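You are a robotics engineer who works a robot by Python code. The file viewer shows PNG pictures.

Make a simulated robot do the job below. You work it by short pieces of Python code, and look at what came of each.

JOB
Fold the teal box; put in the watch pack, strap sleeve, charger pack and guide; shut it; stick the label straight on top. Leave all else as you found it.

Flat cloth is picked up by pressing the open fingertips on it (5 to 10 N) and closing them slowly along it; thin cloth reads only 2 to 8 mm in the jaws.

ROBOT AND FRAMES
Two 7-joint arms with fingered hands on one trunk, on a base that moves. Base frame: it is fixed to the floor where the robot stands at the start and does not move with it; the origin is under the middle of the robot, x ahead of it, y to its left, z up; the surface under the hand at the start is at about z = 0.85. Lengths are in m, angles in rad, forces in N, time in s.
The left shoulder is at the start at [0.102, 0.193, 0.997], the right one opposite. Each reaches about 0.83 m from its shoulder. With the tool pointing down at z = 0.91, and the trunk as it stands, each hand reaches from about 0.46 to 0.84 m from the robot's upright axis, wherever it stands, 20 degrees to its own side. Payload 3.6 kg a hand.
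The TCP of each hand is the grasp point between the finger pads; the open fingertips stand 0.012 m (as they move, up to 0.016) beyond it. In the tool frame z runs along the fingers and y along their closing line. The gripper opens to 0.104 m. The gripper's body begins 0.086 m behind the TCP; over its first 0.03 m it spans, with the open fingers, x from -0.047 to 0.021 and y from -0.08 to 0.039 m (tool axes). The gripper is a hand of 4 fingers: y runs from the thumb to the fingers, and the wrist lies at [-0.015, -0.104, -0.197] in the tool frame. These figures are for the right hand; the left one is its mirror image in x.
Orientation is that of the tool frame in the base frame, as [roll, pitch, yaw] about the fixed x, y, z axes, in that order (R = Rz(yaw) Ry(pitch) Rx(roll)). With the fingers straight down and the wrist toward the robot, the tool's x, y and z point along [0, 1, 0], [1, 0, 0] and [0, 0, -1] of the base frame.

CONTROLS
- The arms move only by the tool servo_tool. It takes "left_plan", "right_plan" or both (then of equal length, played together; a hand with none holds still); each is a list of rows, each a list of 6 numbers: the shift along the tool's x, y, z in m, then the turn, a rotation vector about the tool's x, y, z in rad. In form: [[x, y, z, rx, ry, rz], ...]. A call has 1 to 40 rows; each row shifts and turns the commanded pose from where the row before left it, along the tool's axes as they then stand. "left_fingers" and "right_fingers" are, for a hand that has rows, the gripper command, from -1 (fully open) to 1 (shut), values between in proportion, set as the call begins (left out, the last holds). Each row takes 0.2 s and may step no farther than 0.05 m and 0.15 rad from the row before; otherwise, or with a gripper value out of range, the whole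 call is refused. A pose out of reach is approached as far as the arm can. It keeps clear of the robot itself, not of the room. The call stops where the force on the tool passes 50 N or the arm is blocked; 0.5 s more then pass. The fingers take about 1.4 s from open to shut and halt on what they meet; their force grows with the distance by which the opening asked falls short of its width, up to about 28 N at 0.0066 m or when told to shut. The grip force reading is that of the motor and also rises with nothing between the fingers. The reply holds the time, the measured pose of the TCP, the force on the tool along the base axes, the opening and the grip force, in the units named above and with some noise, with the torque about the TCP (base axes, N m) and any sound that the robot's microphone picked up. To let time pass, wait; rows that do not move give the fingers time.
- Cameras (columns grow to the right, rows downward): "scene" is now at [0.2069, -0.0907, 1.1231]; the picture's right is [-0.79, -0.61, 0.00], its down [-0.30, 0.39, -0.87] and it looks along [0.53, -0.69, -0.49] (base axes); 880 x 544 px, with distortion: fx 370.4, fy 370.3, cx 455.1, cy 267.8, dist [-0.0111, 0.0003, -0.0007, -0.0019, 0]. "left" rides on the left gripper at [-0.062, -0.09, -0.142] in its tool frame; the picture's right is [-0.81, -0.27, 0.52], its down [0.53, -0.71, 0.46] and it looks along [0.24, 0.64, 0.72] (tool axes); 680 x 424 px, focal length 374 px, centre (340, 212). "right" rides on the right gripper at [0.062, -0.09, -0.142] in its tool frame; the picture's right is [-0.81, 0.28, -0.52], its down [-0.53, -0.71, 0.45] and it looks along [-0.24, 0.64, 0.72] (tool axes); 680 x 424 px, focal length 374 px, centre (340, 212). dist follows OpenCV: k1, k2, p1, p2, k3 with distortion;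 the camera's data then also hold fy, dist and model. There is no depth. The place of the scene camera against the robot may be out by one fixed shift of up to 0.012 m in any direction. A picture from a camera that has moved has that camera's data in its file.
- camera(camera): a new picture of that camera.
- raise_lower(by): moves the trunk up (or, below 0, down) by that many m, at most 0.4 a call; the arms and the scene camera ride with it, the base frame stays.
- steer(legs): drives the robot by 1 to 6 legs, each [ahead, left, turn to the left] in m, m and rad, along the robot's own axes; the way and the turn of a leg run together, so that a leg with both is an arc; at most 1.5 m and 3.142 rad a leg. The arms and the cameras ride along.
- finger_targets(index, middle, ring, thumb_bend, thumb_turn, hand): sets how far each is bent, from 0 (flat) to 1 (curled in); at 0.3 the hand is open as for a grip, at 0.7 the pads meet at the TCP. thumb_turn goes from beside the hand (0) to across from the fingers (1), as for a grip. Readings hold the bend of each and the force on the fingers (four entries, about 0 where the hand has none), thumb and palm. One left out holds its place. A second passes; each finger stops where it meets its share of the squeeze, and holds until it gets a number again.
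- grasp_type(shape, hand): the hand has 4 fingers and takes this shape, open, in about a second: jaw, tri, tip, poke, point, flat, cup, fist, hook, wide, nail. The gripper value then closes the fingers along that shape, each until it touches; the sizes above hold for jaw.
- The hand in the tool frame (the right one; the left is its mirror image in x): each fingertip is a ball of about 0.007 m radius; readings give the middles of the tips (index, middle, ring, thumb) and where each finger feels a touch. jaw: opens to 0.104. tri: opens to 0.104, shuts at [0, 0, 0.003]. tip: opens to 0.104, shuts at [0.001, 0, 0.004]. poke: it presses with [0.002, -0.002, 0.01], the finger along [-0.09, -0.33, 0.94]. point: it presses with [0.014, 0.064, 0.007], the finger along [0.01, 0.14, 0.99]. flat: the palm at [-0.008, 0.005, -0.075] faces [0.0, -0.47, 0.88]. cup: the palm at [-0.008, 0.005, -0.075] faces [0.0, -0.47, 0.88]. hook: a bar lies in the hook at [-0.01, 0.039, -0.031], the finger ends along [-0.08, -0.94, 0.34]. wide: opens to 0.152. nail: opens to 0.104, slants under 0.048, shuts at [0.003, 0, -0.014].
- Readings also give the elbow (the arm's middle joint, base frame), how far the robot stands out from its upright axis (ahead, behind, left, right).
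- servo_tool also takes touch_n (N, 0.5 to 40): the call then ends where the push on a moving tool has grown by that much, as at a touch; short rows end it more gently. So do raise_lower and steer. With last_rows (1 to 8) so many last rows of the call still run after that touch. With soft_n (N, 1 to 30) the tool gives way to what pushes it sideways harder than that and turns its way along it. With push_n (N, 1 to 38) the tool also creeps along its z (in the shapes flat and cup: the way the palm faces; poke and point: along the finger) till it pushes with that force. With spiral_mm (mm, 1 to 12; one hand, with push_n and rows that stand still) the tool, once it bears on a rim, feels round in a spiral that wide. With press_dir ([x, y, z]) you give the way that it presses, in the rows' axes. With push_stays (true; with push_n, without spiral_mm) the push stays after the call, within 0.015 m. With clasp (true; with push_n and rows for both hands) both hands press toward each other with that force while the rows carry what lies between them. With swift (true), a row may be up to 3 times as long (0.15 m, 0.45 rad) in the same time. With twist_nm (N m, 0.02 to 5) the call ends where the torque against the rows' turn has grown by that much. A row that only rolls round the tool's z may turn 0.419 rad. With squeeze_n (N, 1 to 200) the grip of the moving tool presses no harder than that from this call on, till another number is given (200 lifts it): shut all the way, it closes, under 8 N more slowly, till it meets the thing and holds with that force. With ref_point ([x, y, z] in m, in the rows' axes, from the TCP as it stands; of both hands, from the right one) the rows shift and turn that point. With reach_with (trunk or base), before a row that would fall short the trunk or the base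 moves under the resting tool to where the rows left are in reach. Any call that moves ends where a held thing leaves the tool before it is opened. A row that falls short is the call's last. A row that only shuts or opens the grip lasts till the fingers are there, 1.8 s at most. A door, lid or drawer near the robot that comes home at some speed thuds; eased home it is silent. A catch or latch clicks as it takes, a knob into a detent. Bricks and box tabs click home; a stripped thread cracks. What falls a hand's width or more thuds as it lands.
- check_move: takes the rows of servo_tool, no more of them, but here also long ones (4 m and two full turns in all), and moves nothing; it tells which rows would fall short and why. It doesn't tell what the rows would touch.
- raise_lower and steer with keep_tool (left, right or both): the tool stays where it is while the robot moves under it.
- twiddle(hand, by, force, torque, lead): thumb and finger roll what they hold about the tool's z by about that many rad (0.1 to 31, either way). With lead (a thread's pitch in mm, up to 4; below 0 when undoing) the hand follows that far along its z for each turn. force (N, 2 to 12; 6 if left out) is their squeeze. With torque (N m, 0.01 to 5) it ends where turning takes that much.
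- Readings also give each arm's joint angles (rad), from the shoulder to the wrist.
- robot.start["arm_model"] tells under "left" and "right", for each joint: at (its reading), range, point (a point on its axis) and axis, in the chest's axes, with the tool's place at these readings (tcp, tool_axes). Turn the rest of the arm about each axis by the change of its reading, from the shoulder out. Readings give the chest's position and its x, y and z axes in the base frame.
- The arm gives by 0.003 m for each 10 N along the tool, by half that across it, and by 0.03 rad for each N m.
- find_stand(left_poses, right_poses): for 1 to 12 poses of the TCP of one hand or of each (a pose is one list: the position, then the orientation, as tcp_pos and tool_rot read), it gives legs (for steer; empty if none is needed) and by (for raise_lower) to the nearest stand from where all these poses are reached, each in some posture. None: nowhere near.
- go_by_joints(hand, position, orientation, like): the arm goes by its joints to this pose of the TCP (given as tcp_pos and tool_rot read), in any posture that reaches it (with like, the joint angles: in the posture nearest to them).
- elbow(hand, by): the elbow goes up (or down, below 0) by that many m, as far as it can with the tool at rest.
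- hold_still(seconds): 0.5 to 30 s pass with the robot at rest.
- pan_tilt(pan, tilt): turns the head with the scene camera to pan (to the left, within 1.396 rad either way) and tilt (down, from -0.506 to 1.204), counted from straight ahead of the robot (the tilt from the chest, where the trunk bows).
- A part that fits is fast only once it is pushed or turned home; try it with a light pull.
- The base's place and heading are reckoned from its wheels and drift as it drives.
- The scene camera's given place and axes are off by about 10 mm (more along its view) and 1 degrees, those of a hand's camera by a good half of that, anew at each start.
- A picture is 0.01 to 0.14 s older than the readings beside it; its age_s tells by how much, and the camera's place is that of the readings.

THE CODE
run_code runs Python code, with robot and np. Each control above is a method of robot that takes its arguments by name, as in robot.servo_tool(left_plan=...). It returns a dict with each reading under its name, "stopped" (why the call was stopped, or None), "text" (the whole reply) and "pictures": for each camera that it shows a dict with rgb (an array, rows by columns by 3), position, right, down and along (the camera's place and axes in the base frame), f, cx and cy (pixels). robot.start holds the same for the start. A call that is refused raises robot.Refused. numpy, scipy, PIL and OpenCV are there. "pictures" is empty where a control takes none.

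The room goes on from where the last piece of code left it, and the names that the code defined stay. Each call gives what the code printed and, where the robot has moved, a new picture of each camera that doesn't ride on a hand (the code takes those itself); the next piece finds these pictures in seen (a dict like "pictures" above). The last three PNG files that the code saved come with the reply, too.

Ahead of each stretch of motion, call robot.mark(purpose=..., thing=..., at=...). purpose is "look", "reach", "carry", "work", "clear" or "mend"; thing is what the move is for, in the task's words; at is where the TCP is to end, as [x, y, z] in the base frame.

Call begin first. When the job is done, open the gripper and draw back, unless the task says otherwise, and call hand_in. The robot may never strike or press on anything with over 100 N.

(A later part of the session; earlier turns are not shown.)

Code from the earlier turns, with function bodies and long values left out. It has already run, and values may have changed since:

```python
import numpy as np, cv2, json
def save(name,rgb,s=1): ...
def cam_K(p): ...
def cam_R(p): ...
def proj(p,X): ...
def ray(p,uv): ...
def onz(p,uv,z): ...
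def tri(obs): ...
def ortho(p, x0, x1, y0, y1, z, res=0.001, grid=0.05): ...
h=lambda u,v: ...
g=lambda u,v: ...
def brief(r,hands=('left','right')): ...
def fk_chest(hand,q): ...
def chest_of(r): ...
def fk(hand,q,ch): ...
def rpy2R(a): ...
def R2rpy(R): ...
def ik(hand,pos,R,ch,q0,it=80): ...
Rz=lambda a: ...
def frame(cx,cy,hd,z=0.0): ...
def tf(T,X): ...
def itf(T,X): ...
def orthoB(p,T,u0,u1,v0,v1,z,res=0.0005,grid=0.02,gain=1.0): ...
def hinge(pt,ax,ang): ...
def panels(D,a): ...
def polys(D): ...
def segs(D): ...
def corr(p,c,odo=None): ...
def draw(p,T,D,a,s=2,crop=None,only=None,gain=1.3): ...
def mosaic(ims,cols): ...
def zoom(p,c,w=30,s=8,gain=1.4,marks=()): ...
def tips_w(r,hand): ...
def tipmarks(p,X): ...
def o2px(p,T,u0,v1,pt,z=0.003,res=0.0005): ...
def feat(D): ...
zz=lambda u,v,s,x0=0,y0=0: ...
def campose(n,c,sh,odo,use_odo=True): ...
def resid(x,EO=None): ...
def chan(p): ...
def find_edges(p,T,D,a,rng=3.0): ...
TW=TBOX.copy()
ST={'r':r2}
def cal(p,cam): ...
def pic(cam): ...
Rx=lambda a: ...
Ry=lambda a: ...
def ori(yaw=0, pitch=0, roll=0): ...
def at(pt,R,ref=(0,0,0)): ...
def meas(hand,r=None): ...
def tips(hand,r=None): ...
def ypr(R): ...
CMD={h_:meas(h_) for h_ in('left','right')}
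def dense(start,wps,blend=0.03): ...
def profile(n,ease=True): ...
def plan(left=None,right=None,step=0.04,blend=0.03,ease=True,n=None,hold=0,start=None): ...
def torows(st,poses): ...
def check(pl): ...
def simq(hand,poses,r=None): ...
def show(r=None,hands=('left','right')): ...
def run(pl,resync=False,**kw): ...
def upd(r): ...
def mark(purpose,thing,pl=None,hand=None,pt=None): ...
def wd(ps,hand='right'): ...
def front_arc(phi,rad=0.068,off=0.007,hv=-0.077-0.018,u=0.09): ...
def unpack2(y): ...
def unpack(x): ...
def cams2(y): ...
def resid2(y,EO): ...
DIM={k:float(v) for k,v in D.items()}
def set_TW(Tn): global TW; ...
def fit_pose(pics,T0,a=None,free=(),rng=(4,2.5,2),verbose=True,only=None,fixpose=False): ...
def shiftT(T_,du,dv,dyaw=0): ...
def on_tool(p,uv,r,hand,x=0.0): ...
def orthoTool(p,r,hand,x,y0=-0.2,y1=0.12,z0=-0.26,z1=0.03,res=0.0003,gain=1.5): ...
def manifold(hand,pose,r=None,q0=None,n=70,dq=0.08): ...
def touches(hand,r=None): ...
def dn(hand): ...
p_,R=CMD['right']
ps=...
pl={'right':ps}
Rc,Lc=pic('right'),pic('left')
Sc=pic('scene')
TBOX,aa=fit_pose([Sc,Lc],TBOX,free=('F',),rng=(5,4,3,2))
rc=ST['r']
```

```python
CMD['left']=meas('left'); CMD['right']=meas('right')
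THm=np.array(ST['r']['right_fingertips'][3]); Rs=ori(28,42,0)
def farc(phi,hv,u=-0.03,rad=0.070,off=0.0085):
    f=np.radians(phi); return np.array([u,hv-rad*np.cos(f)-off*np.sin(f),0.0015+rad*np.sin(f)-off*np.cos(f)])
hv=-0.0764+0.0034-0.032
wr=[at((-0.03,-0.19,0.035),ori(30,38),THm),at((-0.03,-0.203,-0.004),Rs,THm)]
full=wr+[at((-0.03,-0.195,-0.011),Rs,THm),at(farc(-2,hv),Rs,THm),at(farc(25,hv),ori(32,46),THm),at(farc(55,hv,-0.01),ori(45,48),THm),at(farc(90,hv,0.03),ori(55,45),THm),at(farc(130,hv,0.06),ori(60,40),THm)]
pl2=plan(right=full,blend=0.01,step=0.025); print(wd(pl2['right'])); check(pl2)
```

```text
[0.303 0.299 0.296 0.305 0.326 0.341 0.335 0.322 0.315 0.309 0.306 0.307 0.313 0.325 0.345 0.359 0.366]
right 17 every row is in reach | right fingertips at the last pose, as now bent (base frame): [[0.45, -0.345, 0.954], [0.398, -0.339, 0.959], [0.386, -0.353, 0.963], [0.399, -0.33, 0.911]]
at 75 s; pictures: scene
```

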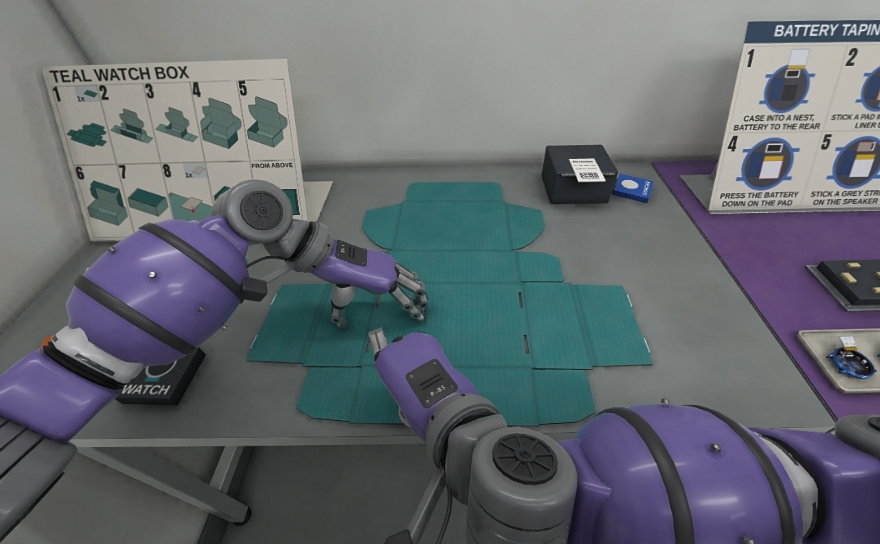

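```python
pL,RL=CMD['left']; RLh=ori(-80,0)
pl=plan(left=[(pL+[0,0,0.012],RL),(np.array([-0.09,0.028,0.022]),RLh)],right=wr,blend=0.015,step=0.025)
mark('mend','teal box',pl,'left'); run(pl)
upd(robot.grasp_type(shape='nail',hand='left')); CMD['left']=meas('left'); print(ST['r']['left_fingertips'])
p_,R=CMD['left']
run(plan(left=[(np.array([p_[0],p_[1],0.0125]),R)],n=2,hold=3),push_n=5,resync=True); show(hands=['left']); print(touches('left'))
p_,R=CMD['left']; pl=plan(left=[(p_+[0,-0.034,0],R)],n=6)
mark('work','teal box',pl); run(pl,push_n=5,push_stays=True,resync=True); show()
Sc=pic('scene')
save('a.png',draw(Sc,TBOX,DIM,{},2,crop=(200,700,150,500)))
```

```text
[[-0.0008, 0.0548, 0.0043], [0.0097, -0.0043, -0.046], [0.025, -0.0073, -0.0513], [-0.0003, -0.0592, 0.0027]]
t 79.1 stopped: None {'left_mean force': [0.86, 1.22, 6.1], 'left_touch': [[0.0006, 0.0578, 0.0075], None, None, [-0.0003, -0.0602, 0.0073]], 'right_mean force': [-0.09, 0.05, 0.12], "left joints allow a turn about the tool's z of": [1.047, -3.142]}
  left tcp [-91.9  26.3  10.4] cmd err [0. 0. 0.] ypr [-80.4  -0.1   0. ] F [-0.4 -0.4  5.1] gap 0.0907 ff [3.4, 0.0, 0.1, 0.1, 1.6, 0.0] bend [0.31, 0.93, 0.95, 0.36, 0.98]
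     tips [[-34.7, 35.9, 8.2], [-97.2, 33.9, 56.8], [-102.8, 50.0, 65.4], [-151.4, 15.5, 9.2]] elbow [-297. -245.  185.] q [ 1.25  0.48 -0.76  1.29  1.36 -1.35 -0.99]
[[-35.0, 36.5, 2.8], None, None, [-151.2, 16.0, 3.2]]
t 81.0 stopped: None {'left_still pressing with': 5, 'left_touch': [[-0.0007, 0.0573, 0.0086], None, None, [-0.0019, -0.0562, 0.0089]], "left joints allow a turn about the tool's z of": [2.269, -2.269]}
  left tcp [-88.9  -5.9  10.9] cmd err [0. 0. 0.] ypr [-80.3   0.    0.1] F [0.9 2.6 5. ] gap 0.0895 ff [4.3, 0.0, 0.0, 0.0, 1.2, 0.0] bend [0.34, 0.93, 0.95, 0.36, 0.97]
     tips [[-35.8, 3.2, 6.2], [-94.3, 1.6, 57.3], [-100.0, 17.6, 65.9], [-143.2, -17.3, 8.9]] elbow [-320. -270.  176.] q [ 1.17  0.55 -0.74  1.48  1.35 -1.34 -0.9 ]
  right tcp [ -44.9 -173.7   11.7] cmd err [ 1.8 -0.4  0.7] ypr [28.4 41.5 -0.3] F [ 0.3 -0.4  0.1] gap 0.0534 ff [0.1, 0.1, 0.1, 0.0, 0.0, 0.1] bend [0.56, 0.93, 0.95, 0.38, 1.0]
     tips [[-53.5, -158.0, 41.2], [-20.8, -199.2, 43.9], [-2.8, -198.5, 49.0], [-27.9, -203.4, -3.0]] elbow [ 355. -322.  108.] q [ 0.85  0.55 -1.65  2.18  2.19  1.23 -1.69]
at 82 s; pictures: scene, a.png
```

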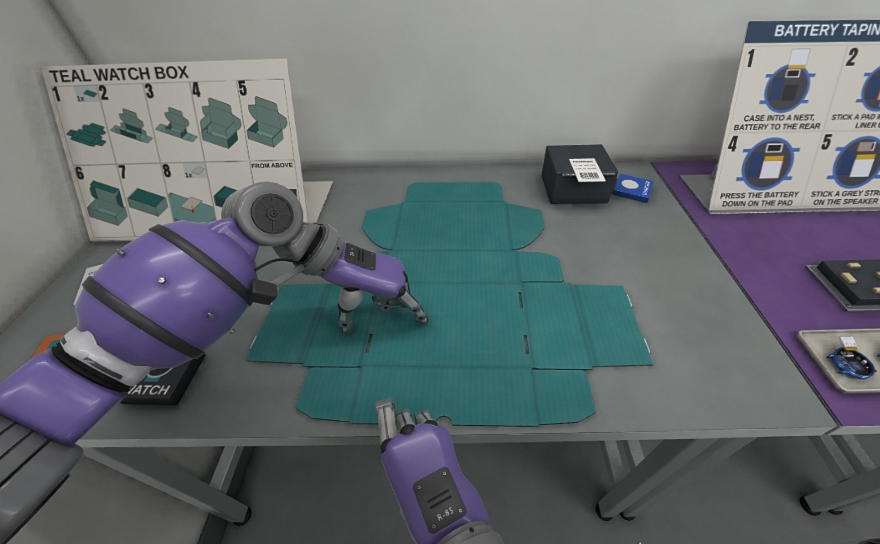

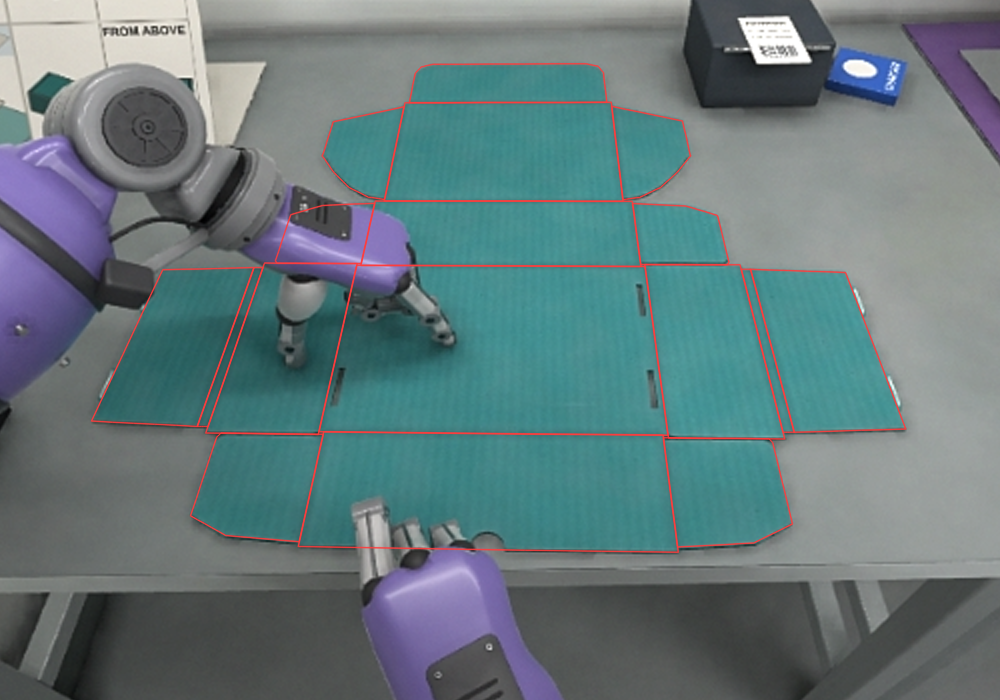

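```python
TBOX,aa=fit_pose([Sc],TBOX,rng=(3,2))
p_,R=CMD['left']; pl=plan(left=[(p_+[0,0.042,0],R)],n=4)
mark('reach','teal box',pl); run(pl,push_n=3,resync=True)
run(plan(left=[CMD['left']],n=1,hold=3),push_n=12,push_stays=True,resync=True); show(hands=['left'])
CMD['right']=meas('right'); THk=np.array([-0.0008,-0.0378,-0.0055]); Rs=ori(33,36,0)
pl=plan(right=[at((-0.03,-0.19,0.022),Rs,THk),at((-0.03,-0.161,0.022),Rs,THk),at((-0.03,-0.1605,0.014),Rs,THk)],blend=0.012,step=0.02)
mark('reach','teal box front wall',pl); run(pl,right_fingers=-0.16); show(hands=['right']); print(ST['r']['right_fingertips'])
```

```text
box at [1.3 3.4 3.1] yaw 0.68 {} n [165] rms 0.29
t 84.7 stopped: None {'left_mean force': [1.55, 1.89, 10.02], 'left_still pressing with': 12, 'left_touch': [[-0.0031, 0.0544, 0.0099], None, None, [0.0005, -0.0607, 0.0082]], 'right_mean force': [-0.1, -0.13, 0.08], "left joints allow a turn about the tool's z of": [0.873, -3.665]}
  left tcp [-89.4  33.6  12.5] cmd err [0. 0. 0.] ypr [-80.5   0.8  -0.1] F [-3.8 -1.2 12.9] gap 0.0901 ff [11.5, 0.1, 0.0, 0.1, 0.8, 0.0] bend [0.37, 0.93, 0.95, 0.33, 0.97]
     tips [[-39.6, 42.1, 9.0], [-95.4, 41.2, 58.8], [-101.1, 57.2, 67.4], [-148.4, 23.8, 9.8]] elbow [-291. -238.  186.] q [ 1.26  0.45 -0.75  1.24  1.37 -1.35 -1.02]
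t 86.4 stopped: None {'left_still pressing with': 12, 'left_touch': [[-0.003, 0.0544, 0.01], None, None, [0.0006, -0.0582, 0.0094]], "right joints allow a turn about the tool's z of": [1.92, -3.142]}
  right tcp [ -48.7 -131.7   32.3] cmd err [0.4 0.9 0.5] ypr [33.1 36.1  0. ] F [ 0.5  0.3 -0.5] gap 0.0598 ff [0.1, 0.0, 0.1, 0.0, 0.1, 0.0] bend [0.5, 0.93, 0.95, 0.38, 1.0]
     tips [[-63.9, -109.3, 58.2], [-24.2, -152.4, 67.5], [-6.6, -149.8, 73.3], [-30.8, -159.9, 14.6]] elbow [ 361. -285.  133.] q [ 1.01  0.58 -1.56  2.23  2.53  1.13 -1.8 ]
[[0.0005, 0.0371, -0.005], [-0.0092, -0.0041, -0.0466], [-0.0254, -0.0067, -0.0556], [0.0004, -0.0374, -0.0054]]
at 87 s; pictures: scene
```

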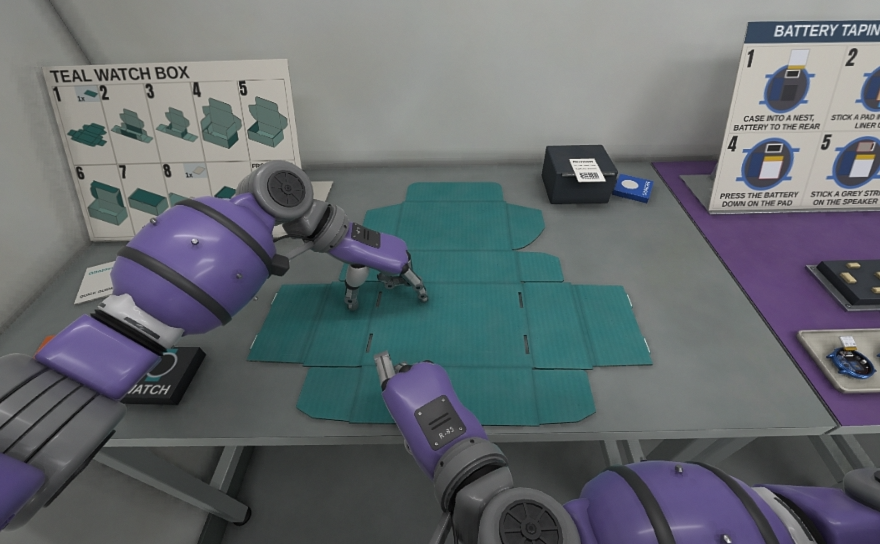

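```python
def pdir(hand,d): d=np.array(d,float); return [float(v) for v in CMD[hand][1].T@(d/np.linalg.norm(d))]
THk=np.array(ST['r']['right_fingertips'][3]); CMD['right']=meas('right'); p_,R=CMD['right']
mark('work','teal box front wall',pt=p_+[0,0.010,0.02])
ps=[(p_+[0,0,-0.005],R),(p_+[0,0,-0.0075],R),(p_+[0,0,-0.0075],R),(p_+[0,0,-0.0075],R)]+[(p_+[0,d,-0.0075],R) for d in(0.002,0.004,0.006)]
r1=run({'right':ps},push_n=2,press_dir=dn('right'),resync=True)
p_,R=CMD['right']
ps=[(p_+[0,0.0005,0.0005],R),(p_+[0,0.001,0.0008],R)]+[(p_+[0,0.001+0.077*(1-np.cos(f)),0.001+0.077*np.sin(f)],R) for f in np.radians([1,2.5,5,8,12,16,20])]
r2_=run({'right':ps},push_n=5,press_dir=pdir('right',[0,1,0]),push_stays=True,resync=True)
Rc,Lc=pic('right'),pic('left')
show(r1,['right']); print(touches('right',r1)); show(r2_); print(touches('right',r2_))
save('b.png',mosaic([draw(Lc,TBOX,DIM,{'F':20},1.3),draw(Rc,TBOX,DIM,{'F':20},1.3)],2))
```

```text
t 88.6 stopped: None {'left_still pressing with': 12, 'left_touch': [[-0.0029, 0.0545, 0.0099], None, None, [-0.0003, -0.0561, 0.009]], 'right_touch': [None, None, None, [-0.0011, -0.042, 0.0004]], "right joints allow a turn about the tool's z of": [1.92, -3.142]}
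  right tcp [ -47.9 -126.4   26.1] cmd err [ -0.5  -6.3 -25.5] ypr [33.  36.  -0.1] F [-0.2 -1.5  3. ] gap 0.06 ff [0.1, 0.0, 0.0, 0.0, 4.6, 0.1] bend [0.5, 0.93, 0.95, 0.38, 1.0]
     tips [[-63.1, -104.0, 51.9], [-23.6, -147.2, 61.4], [-6.0, -144.6, 67.2], [-29.1, -156.8, 7.7]] elbow [ 361. -285.  133.] q [ 1.01  0.58 -1.55  2.2   2.53  1.1  -1.78]
[None, None, None, [-28.6, -154.1, 1.1]]
t 91.2 stopped: None {'left_still pressing with': 12, 'left_touch': [[-0.0035, 0.0545, 0.0108], None, None, [-0.0009, -0.0582, 0.0096]], 'right_still pressing with': 5, "right joints allow a turn about the tool's z of": [1.92, -3.491]}
  left tcp [-88.6  35.3  13.6] cmd err [0.9 1.7 1.1] ypr [-80.4   0.9   0.1] F [ 0.1  0.3 12.5] gap 0.0876 ff [11.3, 0.0, 0.0, 0.0, 0.5, 0.0] bend [0.37, 0.93, 0.95, 0.36, 0.97]
     tips [[-39.8, 42.7, 8.4], [-94.6, 42.8, 59.9], [-100.4, 58.8, 68.5], [-145.5, 24.7, 11.6]] elbow [-291. -238.  186.] q [ 1.26  0.45 -0.74  1.24  1.37 -1.35 -1.02]
  right tcp [ -47.4 -120.2   51.6] cmd err [0. 0. 0.] ypr [32.8 36.2 -0.1] F [-0.3 -0.4 -0.8] gap 0.0599 ff [0.0, 0.1, 0.0, 0.1, 0.0, 0.0] bend [0.5, 0.93, 0.95, 0.38, 1.0]
     tips [[-62.5, -97.8, 77.5], [-23.0, -141.1, 86.8], [-5.4, -138.6, 92.6], [-29.1, -149.1, 34.0]] elbow [ 365. -274.  140.] q [ 1.05  0.58 -1.52  2.26  2.61  1.15 -1.84]
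[]
at 92 s; pictures: scene, b.png
```

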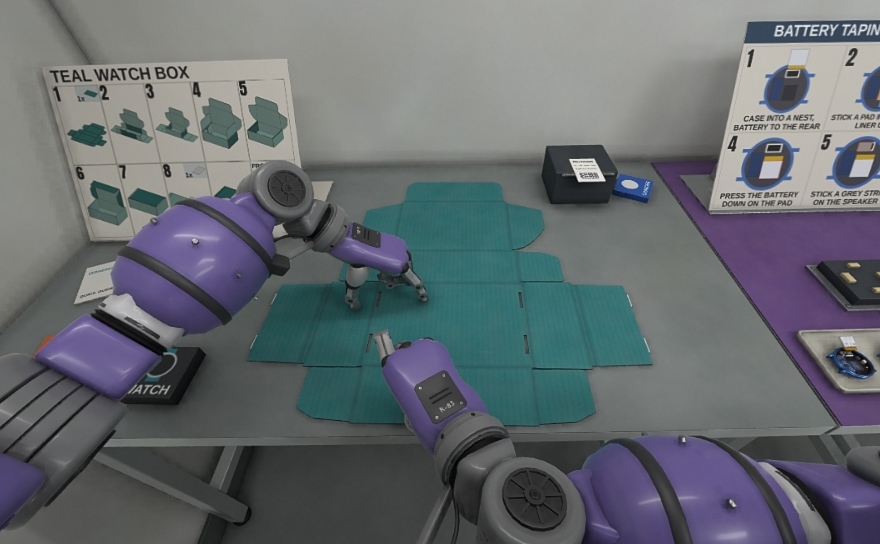

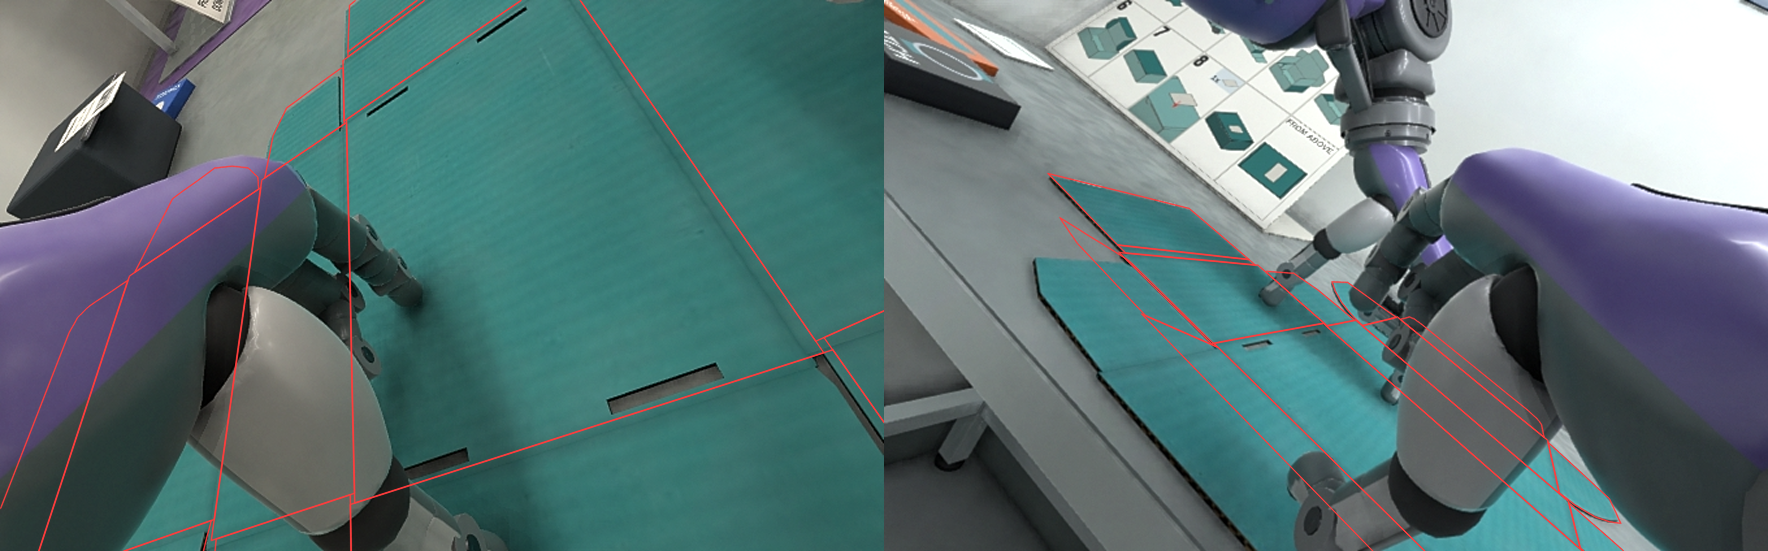

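```python
upd(robot.hold_still(seconds=0.5)); show()
Sc=pic('scene'); Rd=pic('right')
print(itf(TW,Rc['position']),itf(TW,Rd['position']))
TBOX,aa=fit_pose([Sc],TBOX,free=('F',),rng=(4,3,2))
_,aa=fit_pose([Rd],TBOX,free=('F','FL'),rng=(6,4,3))
save('b.png',draw(Rd,TBOX,DIM,{},2.2))
print(r2_['text'])
```

```text
t 94.5 stopped: None {'left_mean force': [0.42, -0.53, 12.12], 'left_still pressing with': 12, 'left_touch': [[-0.0024, 0.0533, 0.0109], None, None, [-0.0024, -0.0551, 0.0084]], 'right_mean force': [0.34, 0.03, -0.13], 'right_still pressing with': 5}
  left tcp [-88.7  35.5  13.8] cmd err [0.7 1.9 1.3] ypr [-80.5   0.8   0.1] F [-1.   0.2 11.3] gap 0.0865 ff [11.0, 0.1, 0.1, 0.0, 1.1, 0.0] bend [0.37, 0.93, 0.95, 0.38, 0.97]
     tips [[-40.0, 42.8, 8.5], [-94.7, 43.0, 60.1], [-100.4, 59.0, 68.7], [-140.8, 23.8, 9.9]] elbow [-288. -240.  187.] q [ 1.26  0.45 -0.75  1.24  1.37 -1.35 -1.02]
  right tcp [ -48.9 -105.3   52.3] cmd err [-1.5 14.9  0.7] ypr [32.8 36.2 -0.1] F [-0.3  0.4 -1.3] gap 0.0599 ff [0.0, 0.0, 0.1, 0.0, 0.0, 0.0] bend [0.5, 0.93, 0.95, 0.38, 1.0]
     tips [[-64.0, -82.9, 78.2], [-24.5, -126.2, 87.5], [-6.9, -123.6, 93.3], [-30.7, -134.2, 34.7]] elbow [ 363. -265.  148.] q [ 1.08  0.58 -1.51  2.23  2.64  1.11 -1.83]
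[-0.0182 -0.2854  0.114 ] [-0.0191 -0.2704  0.1152]
box at [1.3 3.4 3.1] yaw 0.67 {'F': 0.0} n [154] rms 0.28
box at [-0.2  7.1  3.1] yaw 0.7 {'F': -0.2, 'FL': -0.1} n [64] rms 0.86
time_s: 91.2
left_tcp_pos: [0.5676, -0.3933, 0.8636]
left_tool_rot: [3.126, -0.001, -1.158]
left_ft_force: [0.0, -0.3, 12.5]
left_still pressing with: 12
left_wrist_torque: [-0.19, 0.56, 0.02]
left_finger_gap: 0.0876
left_grip_force: 0.1
left_shape: nail
left_bend: [0.37, 0.93, 0.95, 0.36, 0.97]
left_finger forces: [11.3, 0.0, 0.0, 0.0, 0.5, 0.0]
left_fingertips: [[-0.0008, 0.0492, 0.006], [0.0084, -0.004, -0.0464], [0.0252, -0.0069, -0.055], [-0.001, -0.0579, 0.0011]]
left_touch: [[-0.0035, 0.0545, 0.0108], -, -, [-0.0009, -0.0582, 0.0096]]
left_joint angles: [1.264, 0.452, -0.745, 1.241, 1.374, -1.351, -1.023]
left_elbow: [0.6975, -0.0786, 1.0365]
right_tcp_pos: [0.4898, -0.2525, 0.9016]
right_tool_rot: [2.51, 0.002, 0.819]
right_ft_force: [0.2, 0.5, -0.8]
right_still pressing with: 5
right_wrist_torque: [0.01, 0.02, 0.02]
right_finger_gap: 0.0599
right_grip_force: 0.0
right_shape: nail
right_bend: [0.5, 0.93, 0.95, 0.38, 1.0]
right_finger forces: [0.0, 0.1, 0.0, 0.1, 0.0, 0.0]
right_fingertips: [[0.0005, 0.0371, -0.005], [-0.0092, -0.0041, -0.0466], [-0.0254, -0.0067, -0.0556], [0.0004, -0.038, -0.006]]
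right_joint angles: [1.052, 0.583, -1.525, 2.264, 2.613, 1.147, -1.836]
right_elbow: [0.0526, -0.2041, 0.9898]
right joints allow a turn about the tool's z of: [1.92, -3.491]
trunk travel left (down, up): [-0.443, 0.093]
robot x, y, heading: [0.3141, 0.1049, -1.275]
stands out: [0.61, 0.26, 0.389, 0.4]
chest position: [0.3265, 0.0704, 1.2217]
chest axes: [[0.2694, -0.8731, -0.4063], [0.9555, 0.2949, 0.0], [0.1198, -0.3882, 0.9137]]
head pan, tilt: [0.002, 0.799]
at 95 s; pictures: scene, b.png
```

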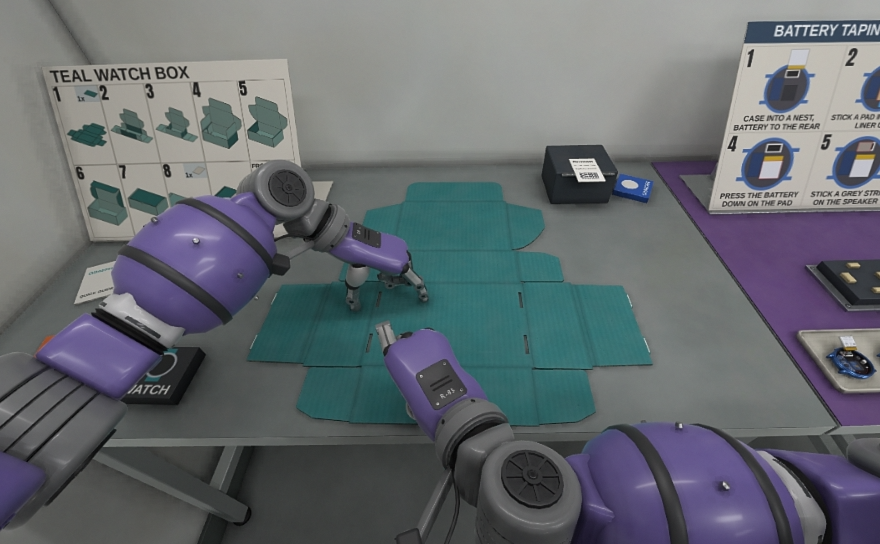

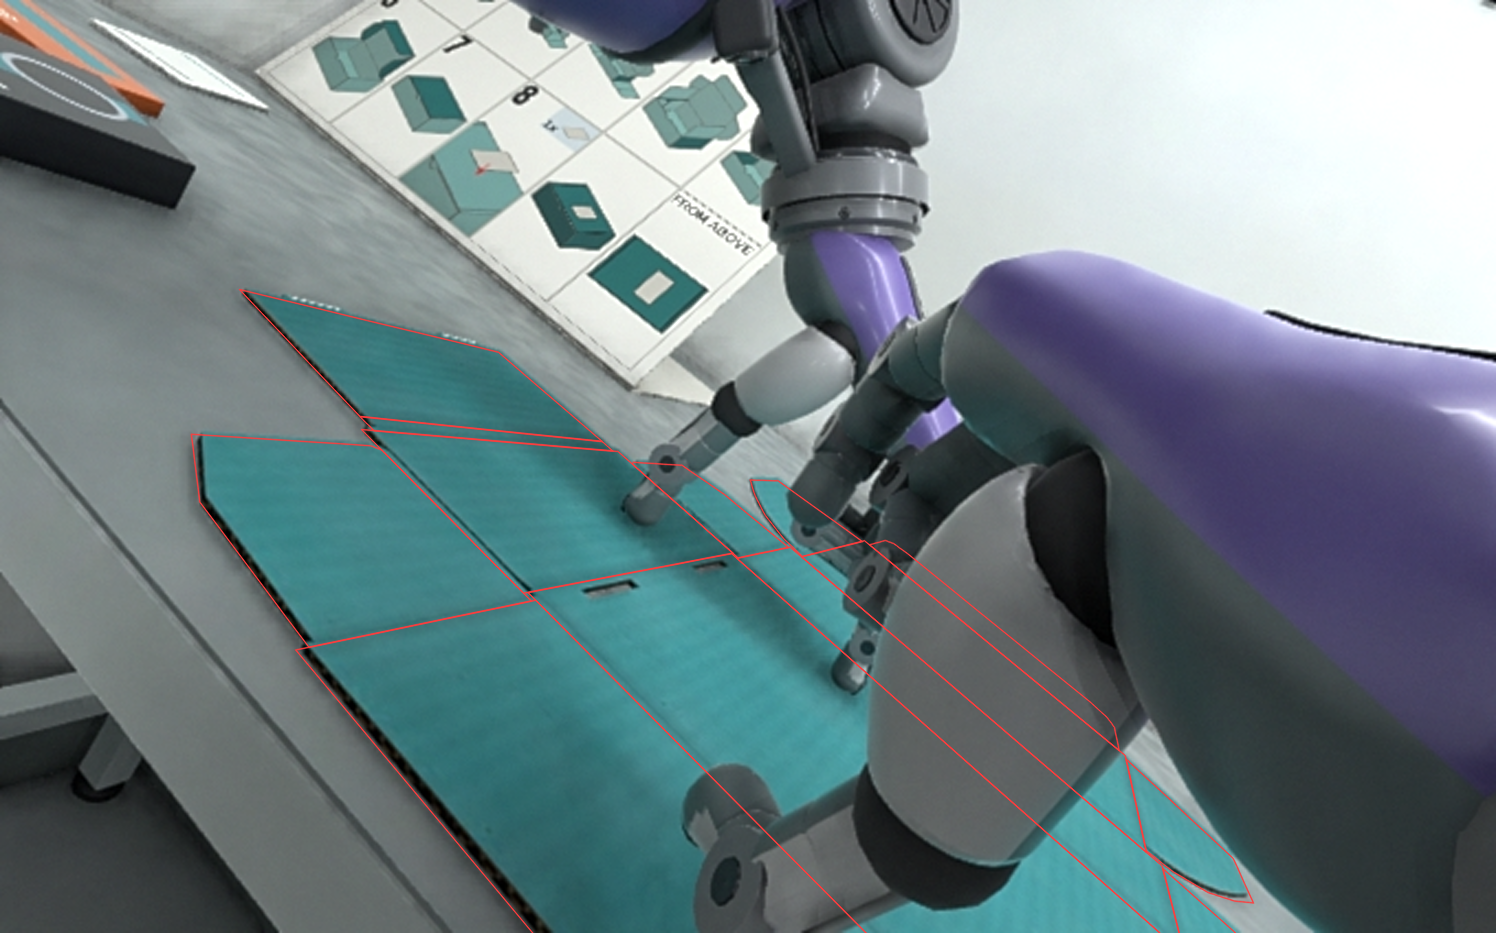

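```python
IXo=np.array([0,0.057,0.003])
CMD['left']=meas('left'); CMD['right']=meas('right'); pL,RL=CMD['left']
Rp=ori(-32,-5); Rs=ori(28,44,0)
hv=-0.072-0.035
wr=[at((-0.045,-0.195,0.035),ori(30,40),THk),at((-0.055,-0.212,-0.004),Rs,THk)]
full=wr+[at((-0.055,-0.2,-0.011),Rs,THk),at(farc(-2,hv,-0.055),Rs,THk),at(farc(25,hv,-0.05),ori(32,46),THk),at(farc(55,hv,-0.02),ori(45,48),THk),at(farc(90,hv,0.03),ori(55,45),THk),at(farc(130,hv,0.06),ori(60,40),THk)]
check(plan(right=full,blend=0.01,step=0.025))
pl=plan(left=[(pL+[0,0.005,0.02],RL),at((-0.148,0.168,0.028),Rp,IXo),at((-0.149,0.168,0.015),Rp,IXo)],right=wr,blend=0.02,step=0.035); check(pl)
mark('mend','teal box',pl,'left'); run(pl); show()
Sc,Lc=pic('scene'),pic('left')
save('b.png',draw(Lc,TBOX,DIM,{},2))
```

```text
right 17 every row is in reach | right fingertips at the last pose, as now bent (base frame): [[0.452, -0.345, 0.957], [0.394, -0.338, 0.963], [0.382, -0.351, 0.967], [0.397, -0.329, 0.91]]
left 11 every row is in reach | left fingertips at the last pose, as now bent (base frame): [[0.662, -0.498, 0.856], [0.685, -0.455, 0.913], [0.701, -0.458, 0.922], [0.691, -0.399, 0.87]]
right 11 every row is in reach | right fingertips at the last pose, as now bent (base frame): [[0.51, -0.202, 0.897], [0.464, -0.164, 0.899], [0.447, -0.169, 0.903], [0.473, -0.161, 0.846]]
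t 100.8 stopped: None {"left joints allow a turn about the tool's z of": [0.524, -1.92], "right joints allow a turn about the tool's z of": [1.396, -1.92]}
  left tcp [-180.7  118.1   15.9] cmd err [-1.7 -1.9 -7.1] ypr [-32.1  -6.2   0.8] F [-0.4 -0.7 -0.4] gap 0.0987 ff [0.0, 0.0, 0.0, 0.1, 0.1, 0.0] bend [0.3, 0.93, 0.95, 0.33, 0.97]
     tips [[-150.3, 166.5, 7.3], [-186.7, 123.2, 62.6], [-201.9, 130.4, 71.7], [-211.1, 67.4, 20.3]] elbow [-294. -230.  207.] q [ 1.34  0.46 -0.72  1.1   0.96 -1.18 -0.3 ]
  right tcp [ -69.9 -184.2   18.3] cmd err [-0.8  0.5  0.2] ypr [28.2 43.9  0.3] F [0.5 0.3 0.2] gap 0.0599 ff [0.0, 0.0, 0.0, 0.0, 0.0, 0.0] bend [0.5, 0.93, 0.95, 0.38, 1.0]
     tips [[-81.2, -163.9, 47.6], [-45.0, -210.9, 49.0], [-26.8, -210.4, 53.6], [-55.4, -212.3, -3.7]] elbow [ 329. -329.   93.] q [ 0.81  0.46 -1.65  2.14  2.12  1.26 -1.7 ]
at 101 s; pictures: scene, b.png
```

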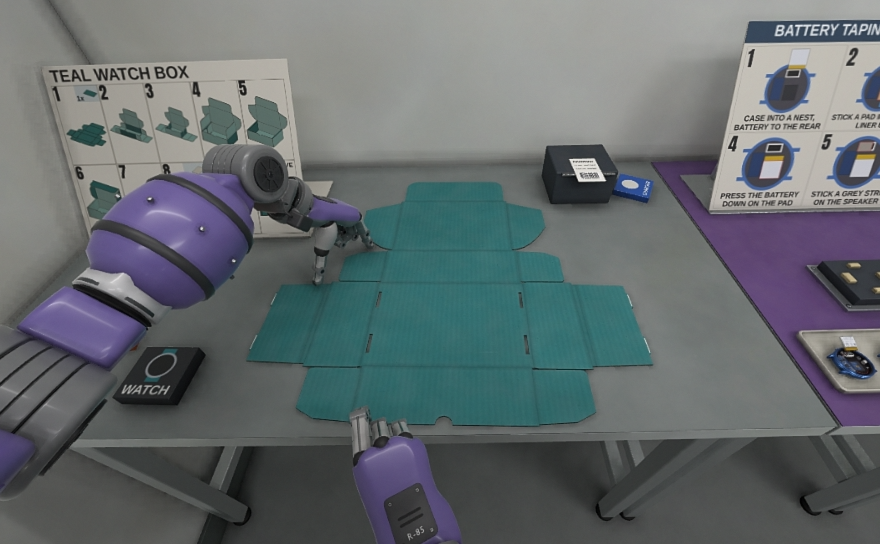

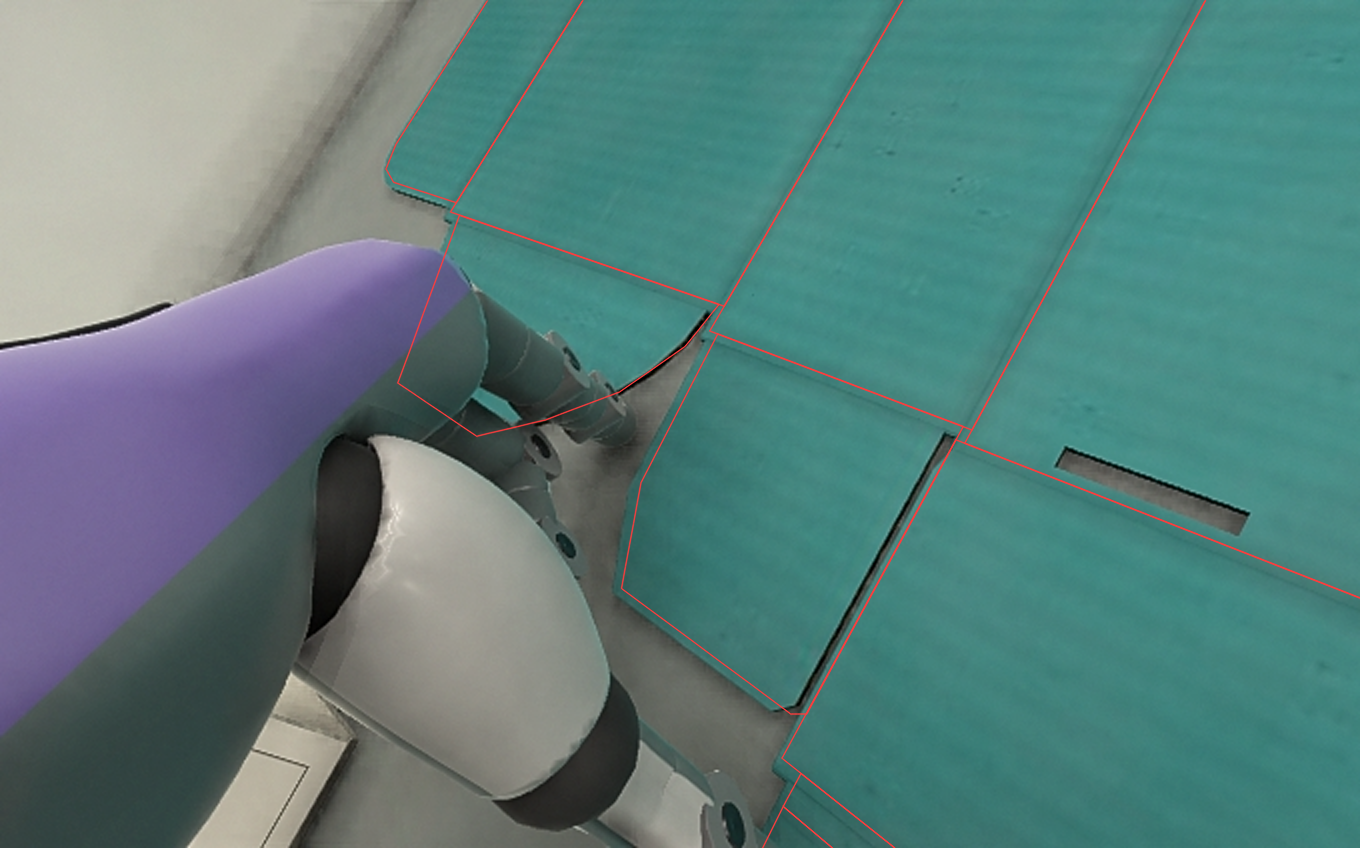

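```python
CMD['left']=meas('left'); p_,R=CMD['left']
pl=plan(left=[(p_+[0,-0.003,-0.001],R),(p_+[0.003,-0.052,-0.001],R)],n=8,blend=0)
mark('work','teal box',pl); run(pl,push_n=1.5,press_dir=dn('left'),resync=True); show(hands=['left'])
Sc=pic('scene')
Tg=shiftT(TBOX,0.008,-0.029,6)
save('a.png',draw(Sc,Tg,DIM,{},2,crop=(200,700,150,500)))
```

```text
t 102.7 stopped: None {'left_touch': [[-0.0013, 0.0572, 0.0072], None, None, None], "left joints allow a turn about the tool's z of": [1.047, -2.443]}
  left tcp [-176.2   66.1   13.1] cmd err [0. 0. 0.] ypr [-32.   -5.9   1. ] F [0.7 3.7 1.6] gap 0.1026 ff [2.8, 0.0, 0.1, 0.0, 0.1, 0.1] bend [0.3, 0.93, 0.95, 0.3, 0.97]
     tips [[-145.2, 114.4, 5.1], [-182.2, 70.8, 59.8], [-197.4, 77.9, 68.9], [-206.5, 15.2, 17.2]] elbow [-327. -271.  186.] q [ 1.19  0.59 -0.7   1.42  0.94 -1.22 -0.14]
at 103 s; pictures: scene, a.png
```

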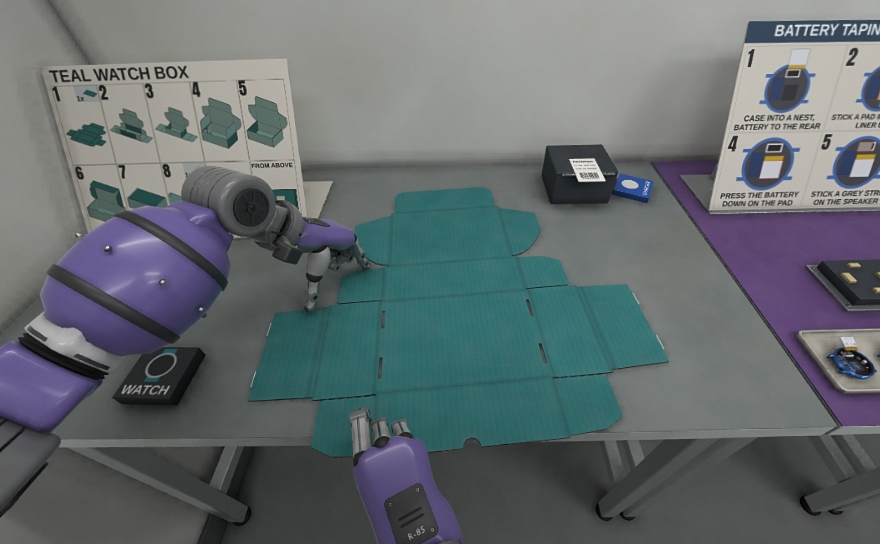

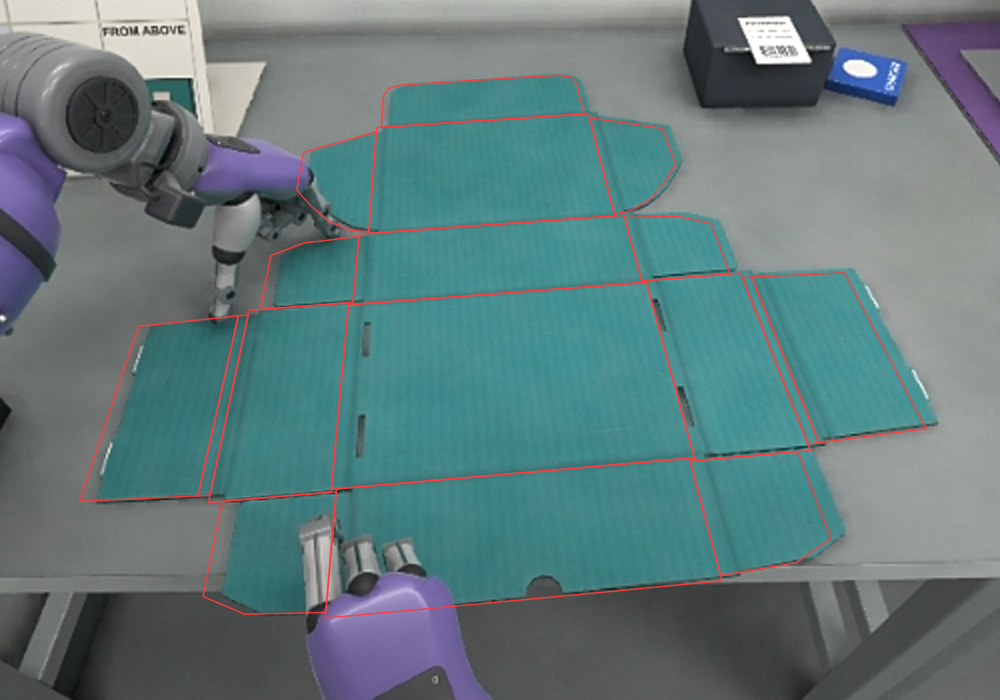

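```python
TBOX,_=fit_pose([Sc],shiftT(TBOX,0.014,-0.029,6.3),rng=(5,4,3,2))
def TBW():
    M=np.linalg.inv(TW)@TBOX; M=M.copy(); M[2,3]=0; return M
def B(pt): return tf(TBW(),pt)
def Binv(pt): return itf(TBW(),pt)
def bori(*a): return TBW()[:3,:3]@ori(*a)
def byaw(): M=TBW(); return np.degrees(np.arctan2(M[1,0],M[0,0]))
for u in(-0.11,-0.07,-0.03,0.03,0.1):
    q=B([u,-0.1544,0]); print(u,q[:2],'overhang',round((-0.1604+0.0455*q[0])-q[1],4))
def fa(phi,u,rad=0.070,off=0.0085): return B(farc(phi,-0.0764,u,rad,off))
pL,RL=CMD['left']; RLh=bori(-70,0); THk=np.array([0.0004,-0.038,-0.006])
u0=-0.08
wl=[(pL+[0,0.003,0.018],RL),at(B([-0.02,0.05,0.03]),RLh,IXo),at(B([-0.02,0.05,0.019]),RLh,IXo)]
wr=[at(fa(-4,u0,0.092),Rs,THk),at(fa(-3,u0,0.072),Rs,THk)]
pl=plan(left=wl,right=wr,blend=0.012,step=0.035); check(pl); print(wr[-1][0]+Rs@THk)
```

```text
box at [ 18.9 -23.1   3.1] yaw 7.16 {} n [175] rms 0.38
-0.11 [-0.071 -0.19 ] overhang 0.0264
-0.07 [-0.0313 -0.185 ] overhang 0.0232
-0.03 [ 0.0084 -0.1801] overhang 0.02
0.03 [ 0.0679 -0.1726] overhang 0.0153
0.1 [ 0.1374 -0.1639] overhang 0.0097
left 7 every row is in reach | left fingertips at the last pose, as now bent (base frame): [[0.485, -0.402, 0.87], [0.539, -0.369, 0.919], [0.552, -0.379, 0.927], [0.574, -0.326, 0.87]]
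right 7 every row is in reach | right fingertips at the last pose, as now bent (base frame): [[0.506, -0.237, 0.89], [0.46, -0.199, 0.892], [0.443, -0.204, 0.896], [0.469, -0.196, 0.839]]
[-0.042  -0.1798 -0.0108]
at 103 s; pictures: scene
```

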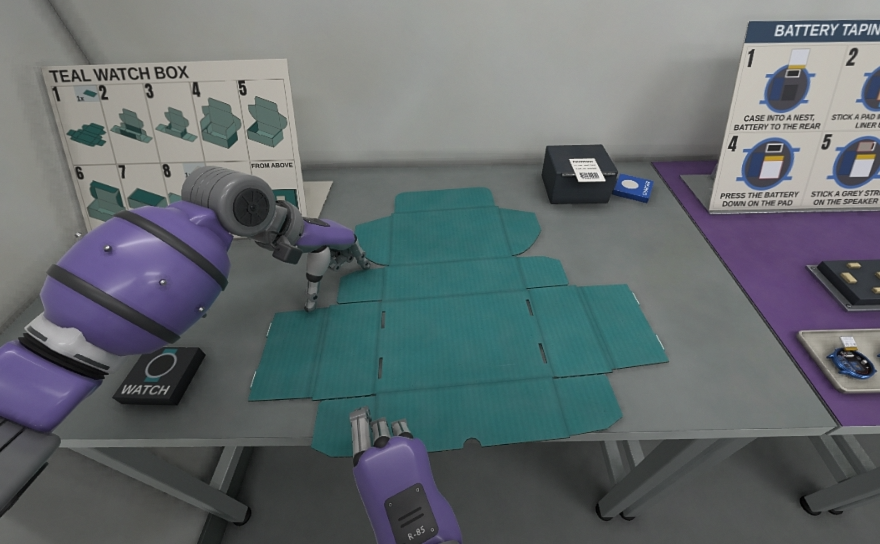

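```python
mark('reach','teal box front wall',pl,'right'); run(pl); CMD['left']=meas('left'); CMD['right']=meas('right')
p_,R=CMD['left']
run(plan(left=[(np.array([p_[0],p_[1],0.0115]),R)],n=2,hold=2),push_n=8,push_stays=True,resync=True); show()
pl=plan(right=[at(fa(0,u0,0.069),Rs,THk),at(fa(10,u0,0.069),Rs,THk),at(fa(20,u0,0.069),Rs,THk)],n=5,hold=2,blend=0.005)
mark('work','teal box front wall',pl); run(pl); show(); print(touches('right'))
Rc,Sc=pic('right'),pic('scene')
save('b.png',draw(Rc,TBOX,DIM,{'F':20},2))
```

```text
t 106.8 stopped: None {'left_mean force': [0.77, 1.4, 10.2], 'left_still pressing with': 8, 'left_touch': [[-0.0001, 0.0582, 0.0071], None, None, [0.0003, -0.0612, 0.0072]], 'right_mean force': [0.26, 0.02, 0.03], "left joints allow a turn about the tool's z of": [2.443, -1.745]}
  left tcp [-58.5  -0.3  10. ] cmd err [0. 0. 0.] ypr [-62.8   0.1  -0.1] F [-1.5 -0.6  9.5] gap 0.1021 ff [5.2, 0.0, 0.1, 0.0, 5.2, 0.1] bend [0.31, 0.93, 0.95, 0.32, 0.97]
     tips [[-6.9, 26.4, 8.1], [-66.1, 5.4, 56.4], [-76.3, 19.0, 65.0], [-112.6, -27.7, 8.5]] elbow [-310. -278.  163.] q [ 1.12  0.53 -0.77  1.61  1.13 -1.21 -0.48]
  right tcp [ -56.8 -152.4   11.3] cmd err [ 0.6  0.4 -0.1] ypr [28.2 43.9  0.3] F [-0.5  0.5  0. ] gap 0.0599 ff [0.1, 0.0, 0.0, 0.0, 0.0, 0.1] bend [0.5, 0.93, 0.95, 0.38, 1.0]
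     tips [[-68.1, -132.1, 40.6], [-31.9, -179.1, 42.0], [-13.8, -178.6, 46.6], [-42.4, -180.5, -10.7]] elbow [ 344. -312.  109.] q [ 0.88  0.51 -1.63  2.11  2.17  1.2  -1.64]
t 108.7 stopped: None {'left_mean force': [0.23, 0.26, 9.85], 'left_still pressing with': 8, 'left_touch': [[0.0001, 0.0568, 0.0079], None, None, [-0.0002, -0.0616, 0.0066]], 'right_mean force': [-0.94, 1.29, -2.83], 'right_touch': [None, None, None, [-0.0003, -0.0326, -0.0099]], "right joints allow a turn about the tool's z of": [1.745, -2.094]}
  left tcp [-59.7  -1.6  12.1] cmd err [-1.2 -1.4  2.1] ypr [-62.8  -0.4  -0.1] F [-0.7 -0.   9.2] gap 0.0963 ff [2.6, 0.0, 0.0, 0.1, 6.6, 0.1] bend [0.3, 0.93, 0.95, 0.34, 0.97]
     tips [[-8.1, 24.0, 9.1], [-66.8, 4.3, 58.5], [-77.0, 18.0, 67.1], [-113.0, -29.6, 12.2]] elbow [-310. -274.  165.] q [ 1.12  0.53 -0.77  1.61  1.13 -1.23 -0.48]
  right tcp [ -54.6 -147.8   38.4] cmd err [ 2.3  0.3 -0.8] ypr [28.1 44.   0.2] F [ 0.5 -2.  -2.1] gap 0.0604 ff [0.0, 0.0, 0.0, 0.0, 3.1, 0.0] bend [0.5, 0.93, 0.95, 0.38, 1.0]
     tips [[-65.9, -127.6, 67.8], [-29.8, -174.6, 69.0], [-11.7, -174.2, 73.6], [-40.2, -175.8, 16.3]] elbow [ 345. -307.  109.] q [ 0.9   0.52 -1.6   2.19  2.24  1.22 -1.71]
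[None, None, None, [-40.1, -174.5, 22.9]]
at 109 s; pictures: scene, b.png
```

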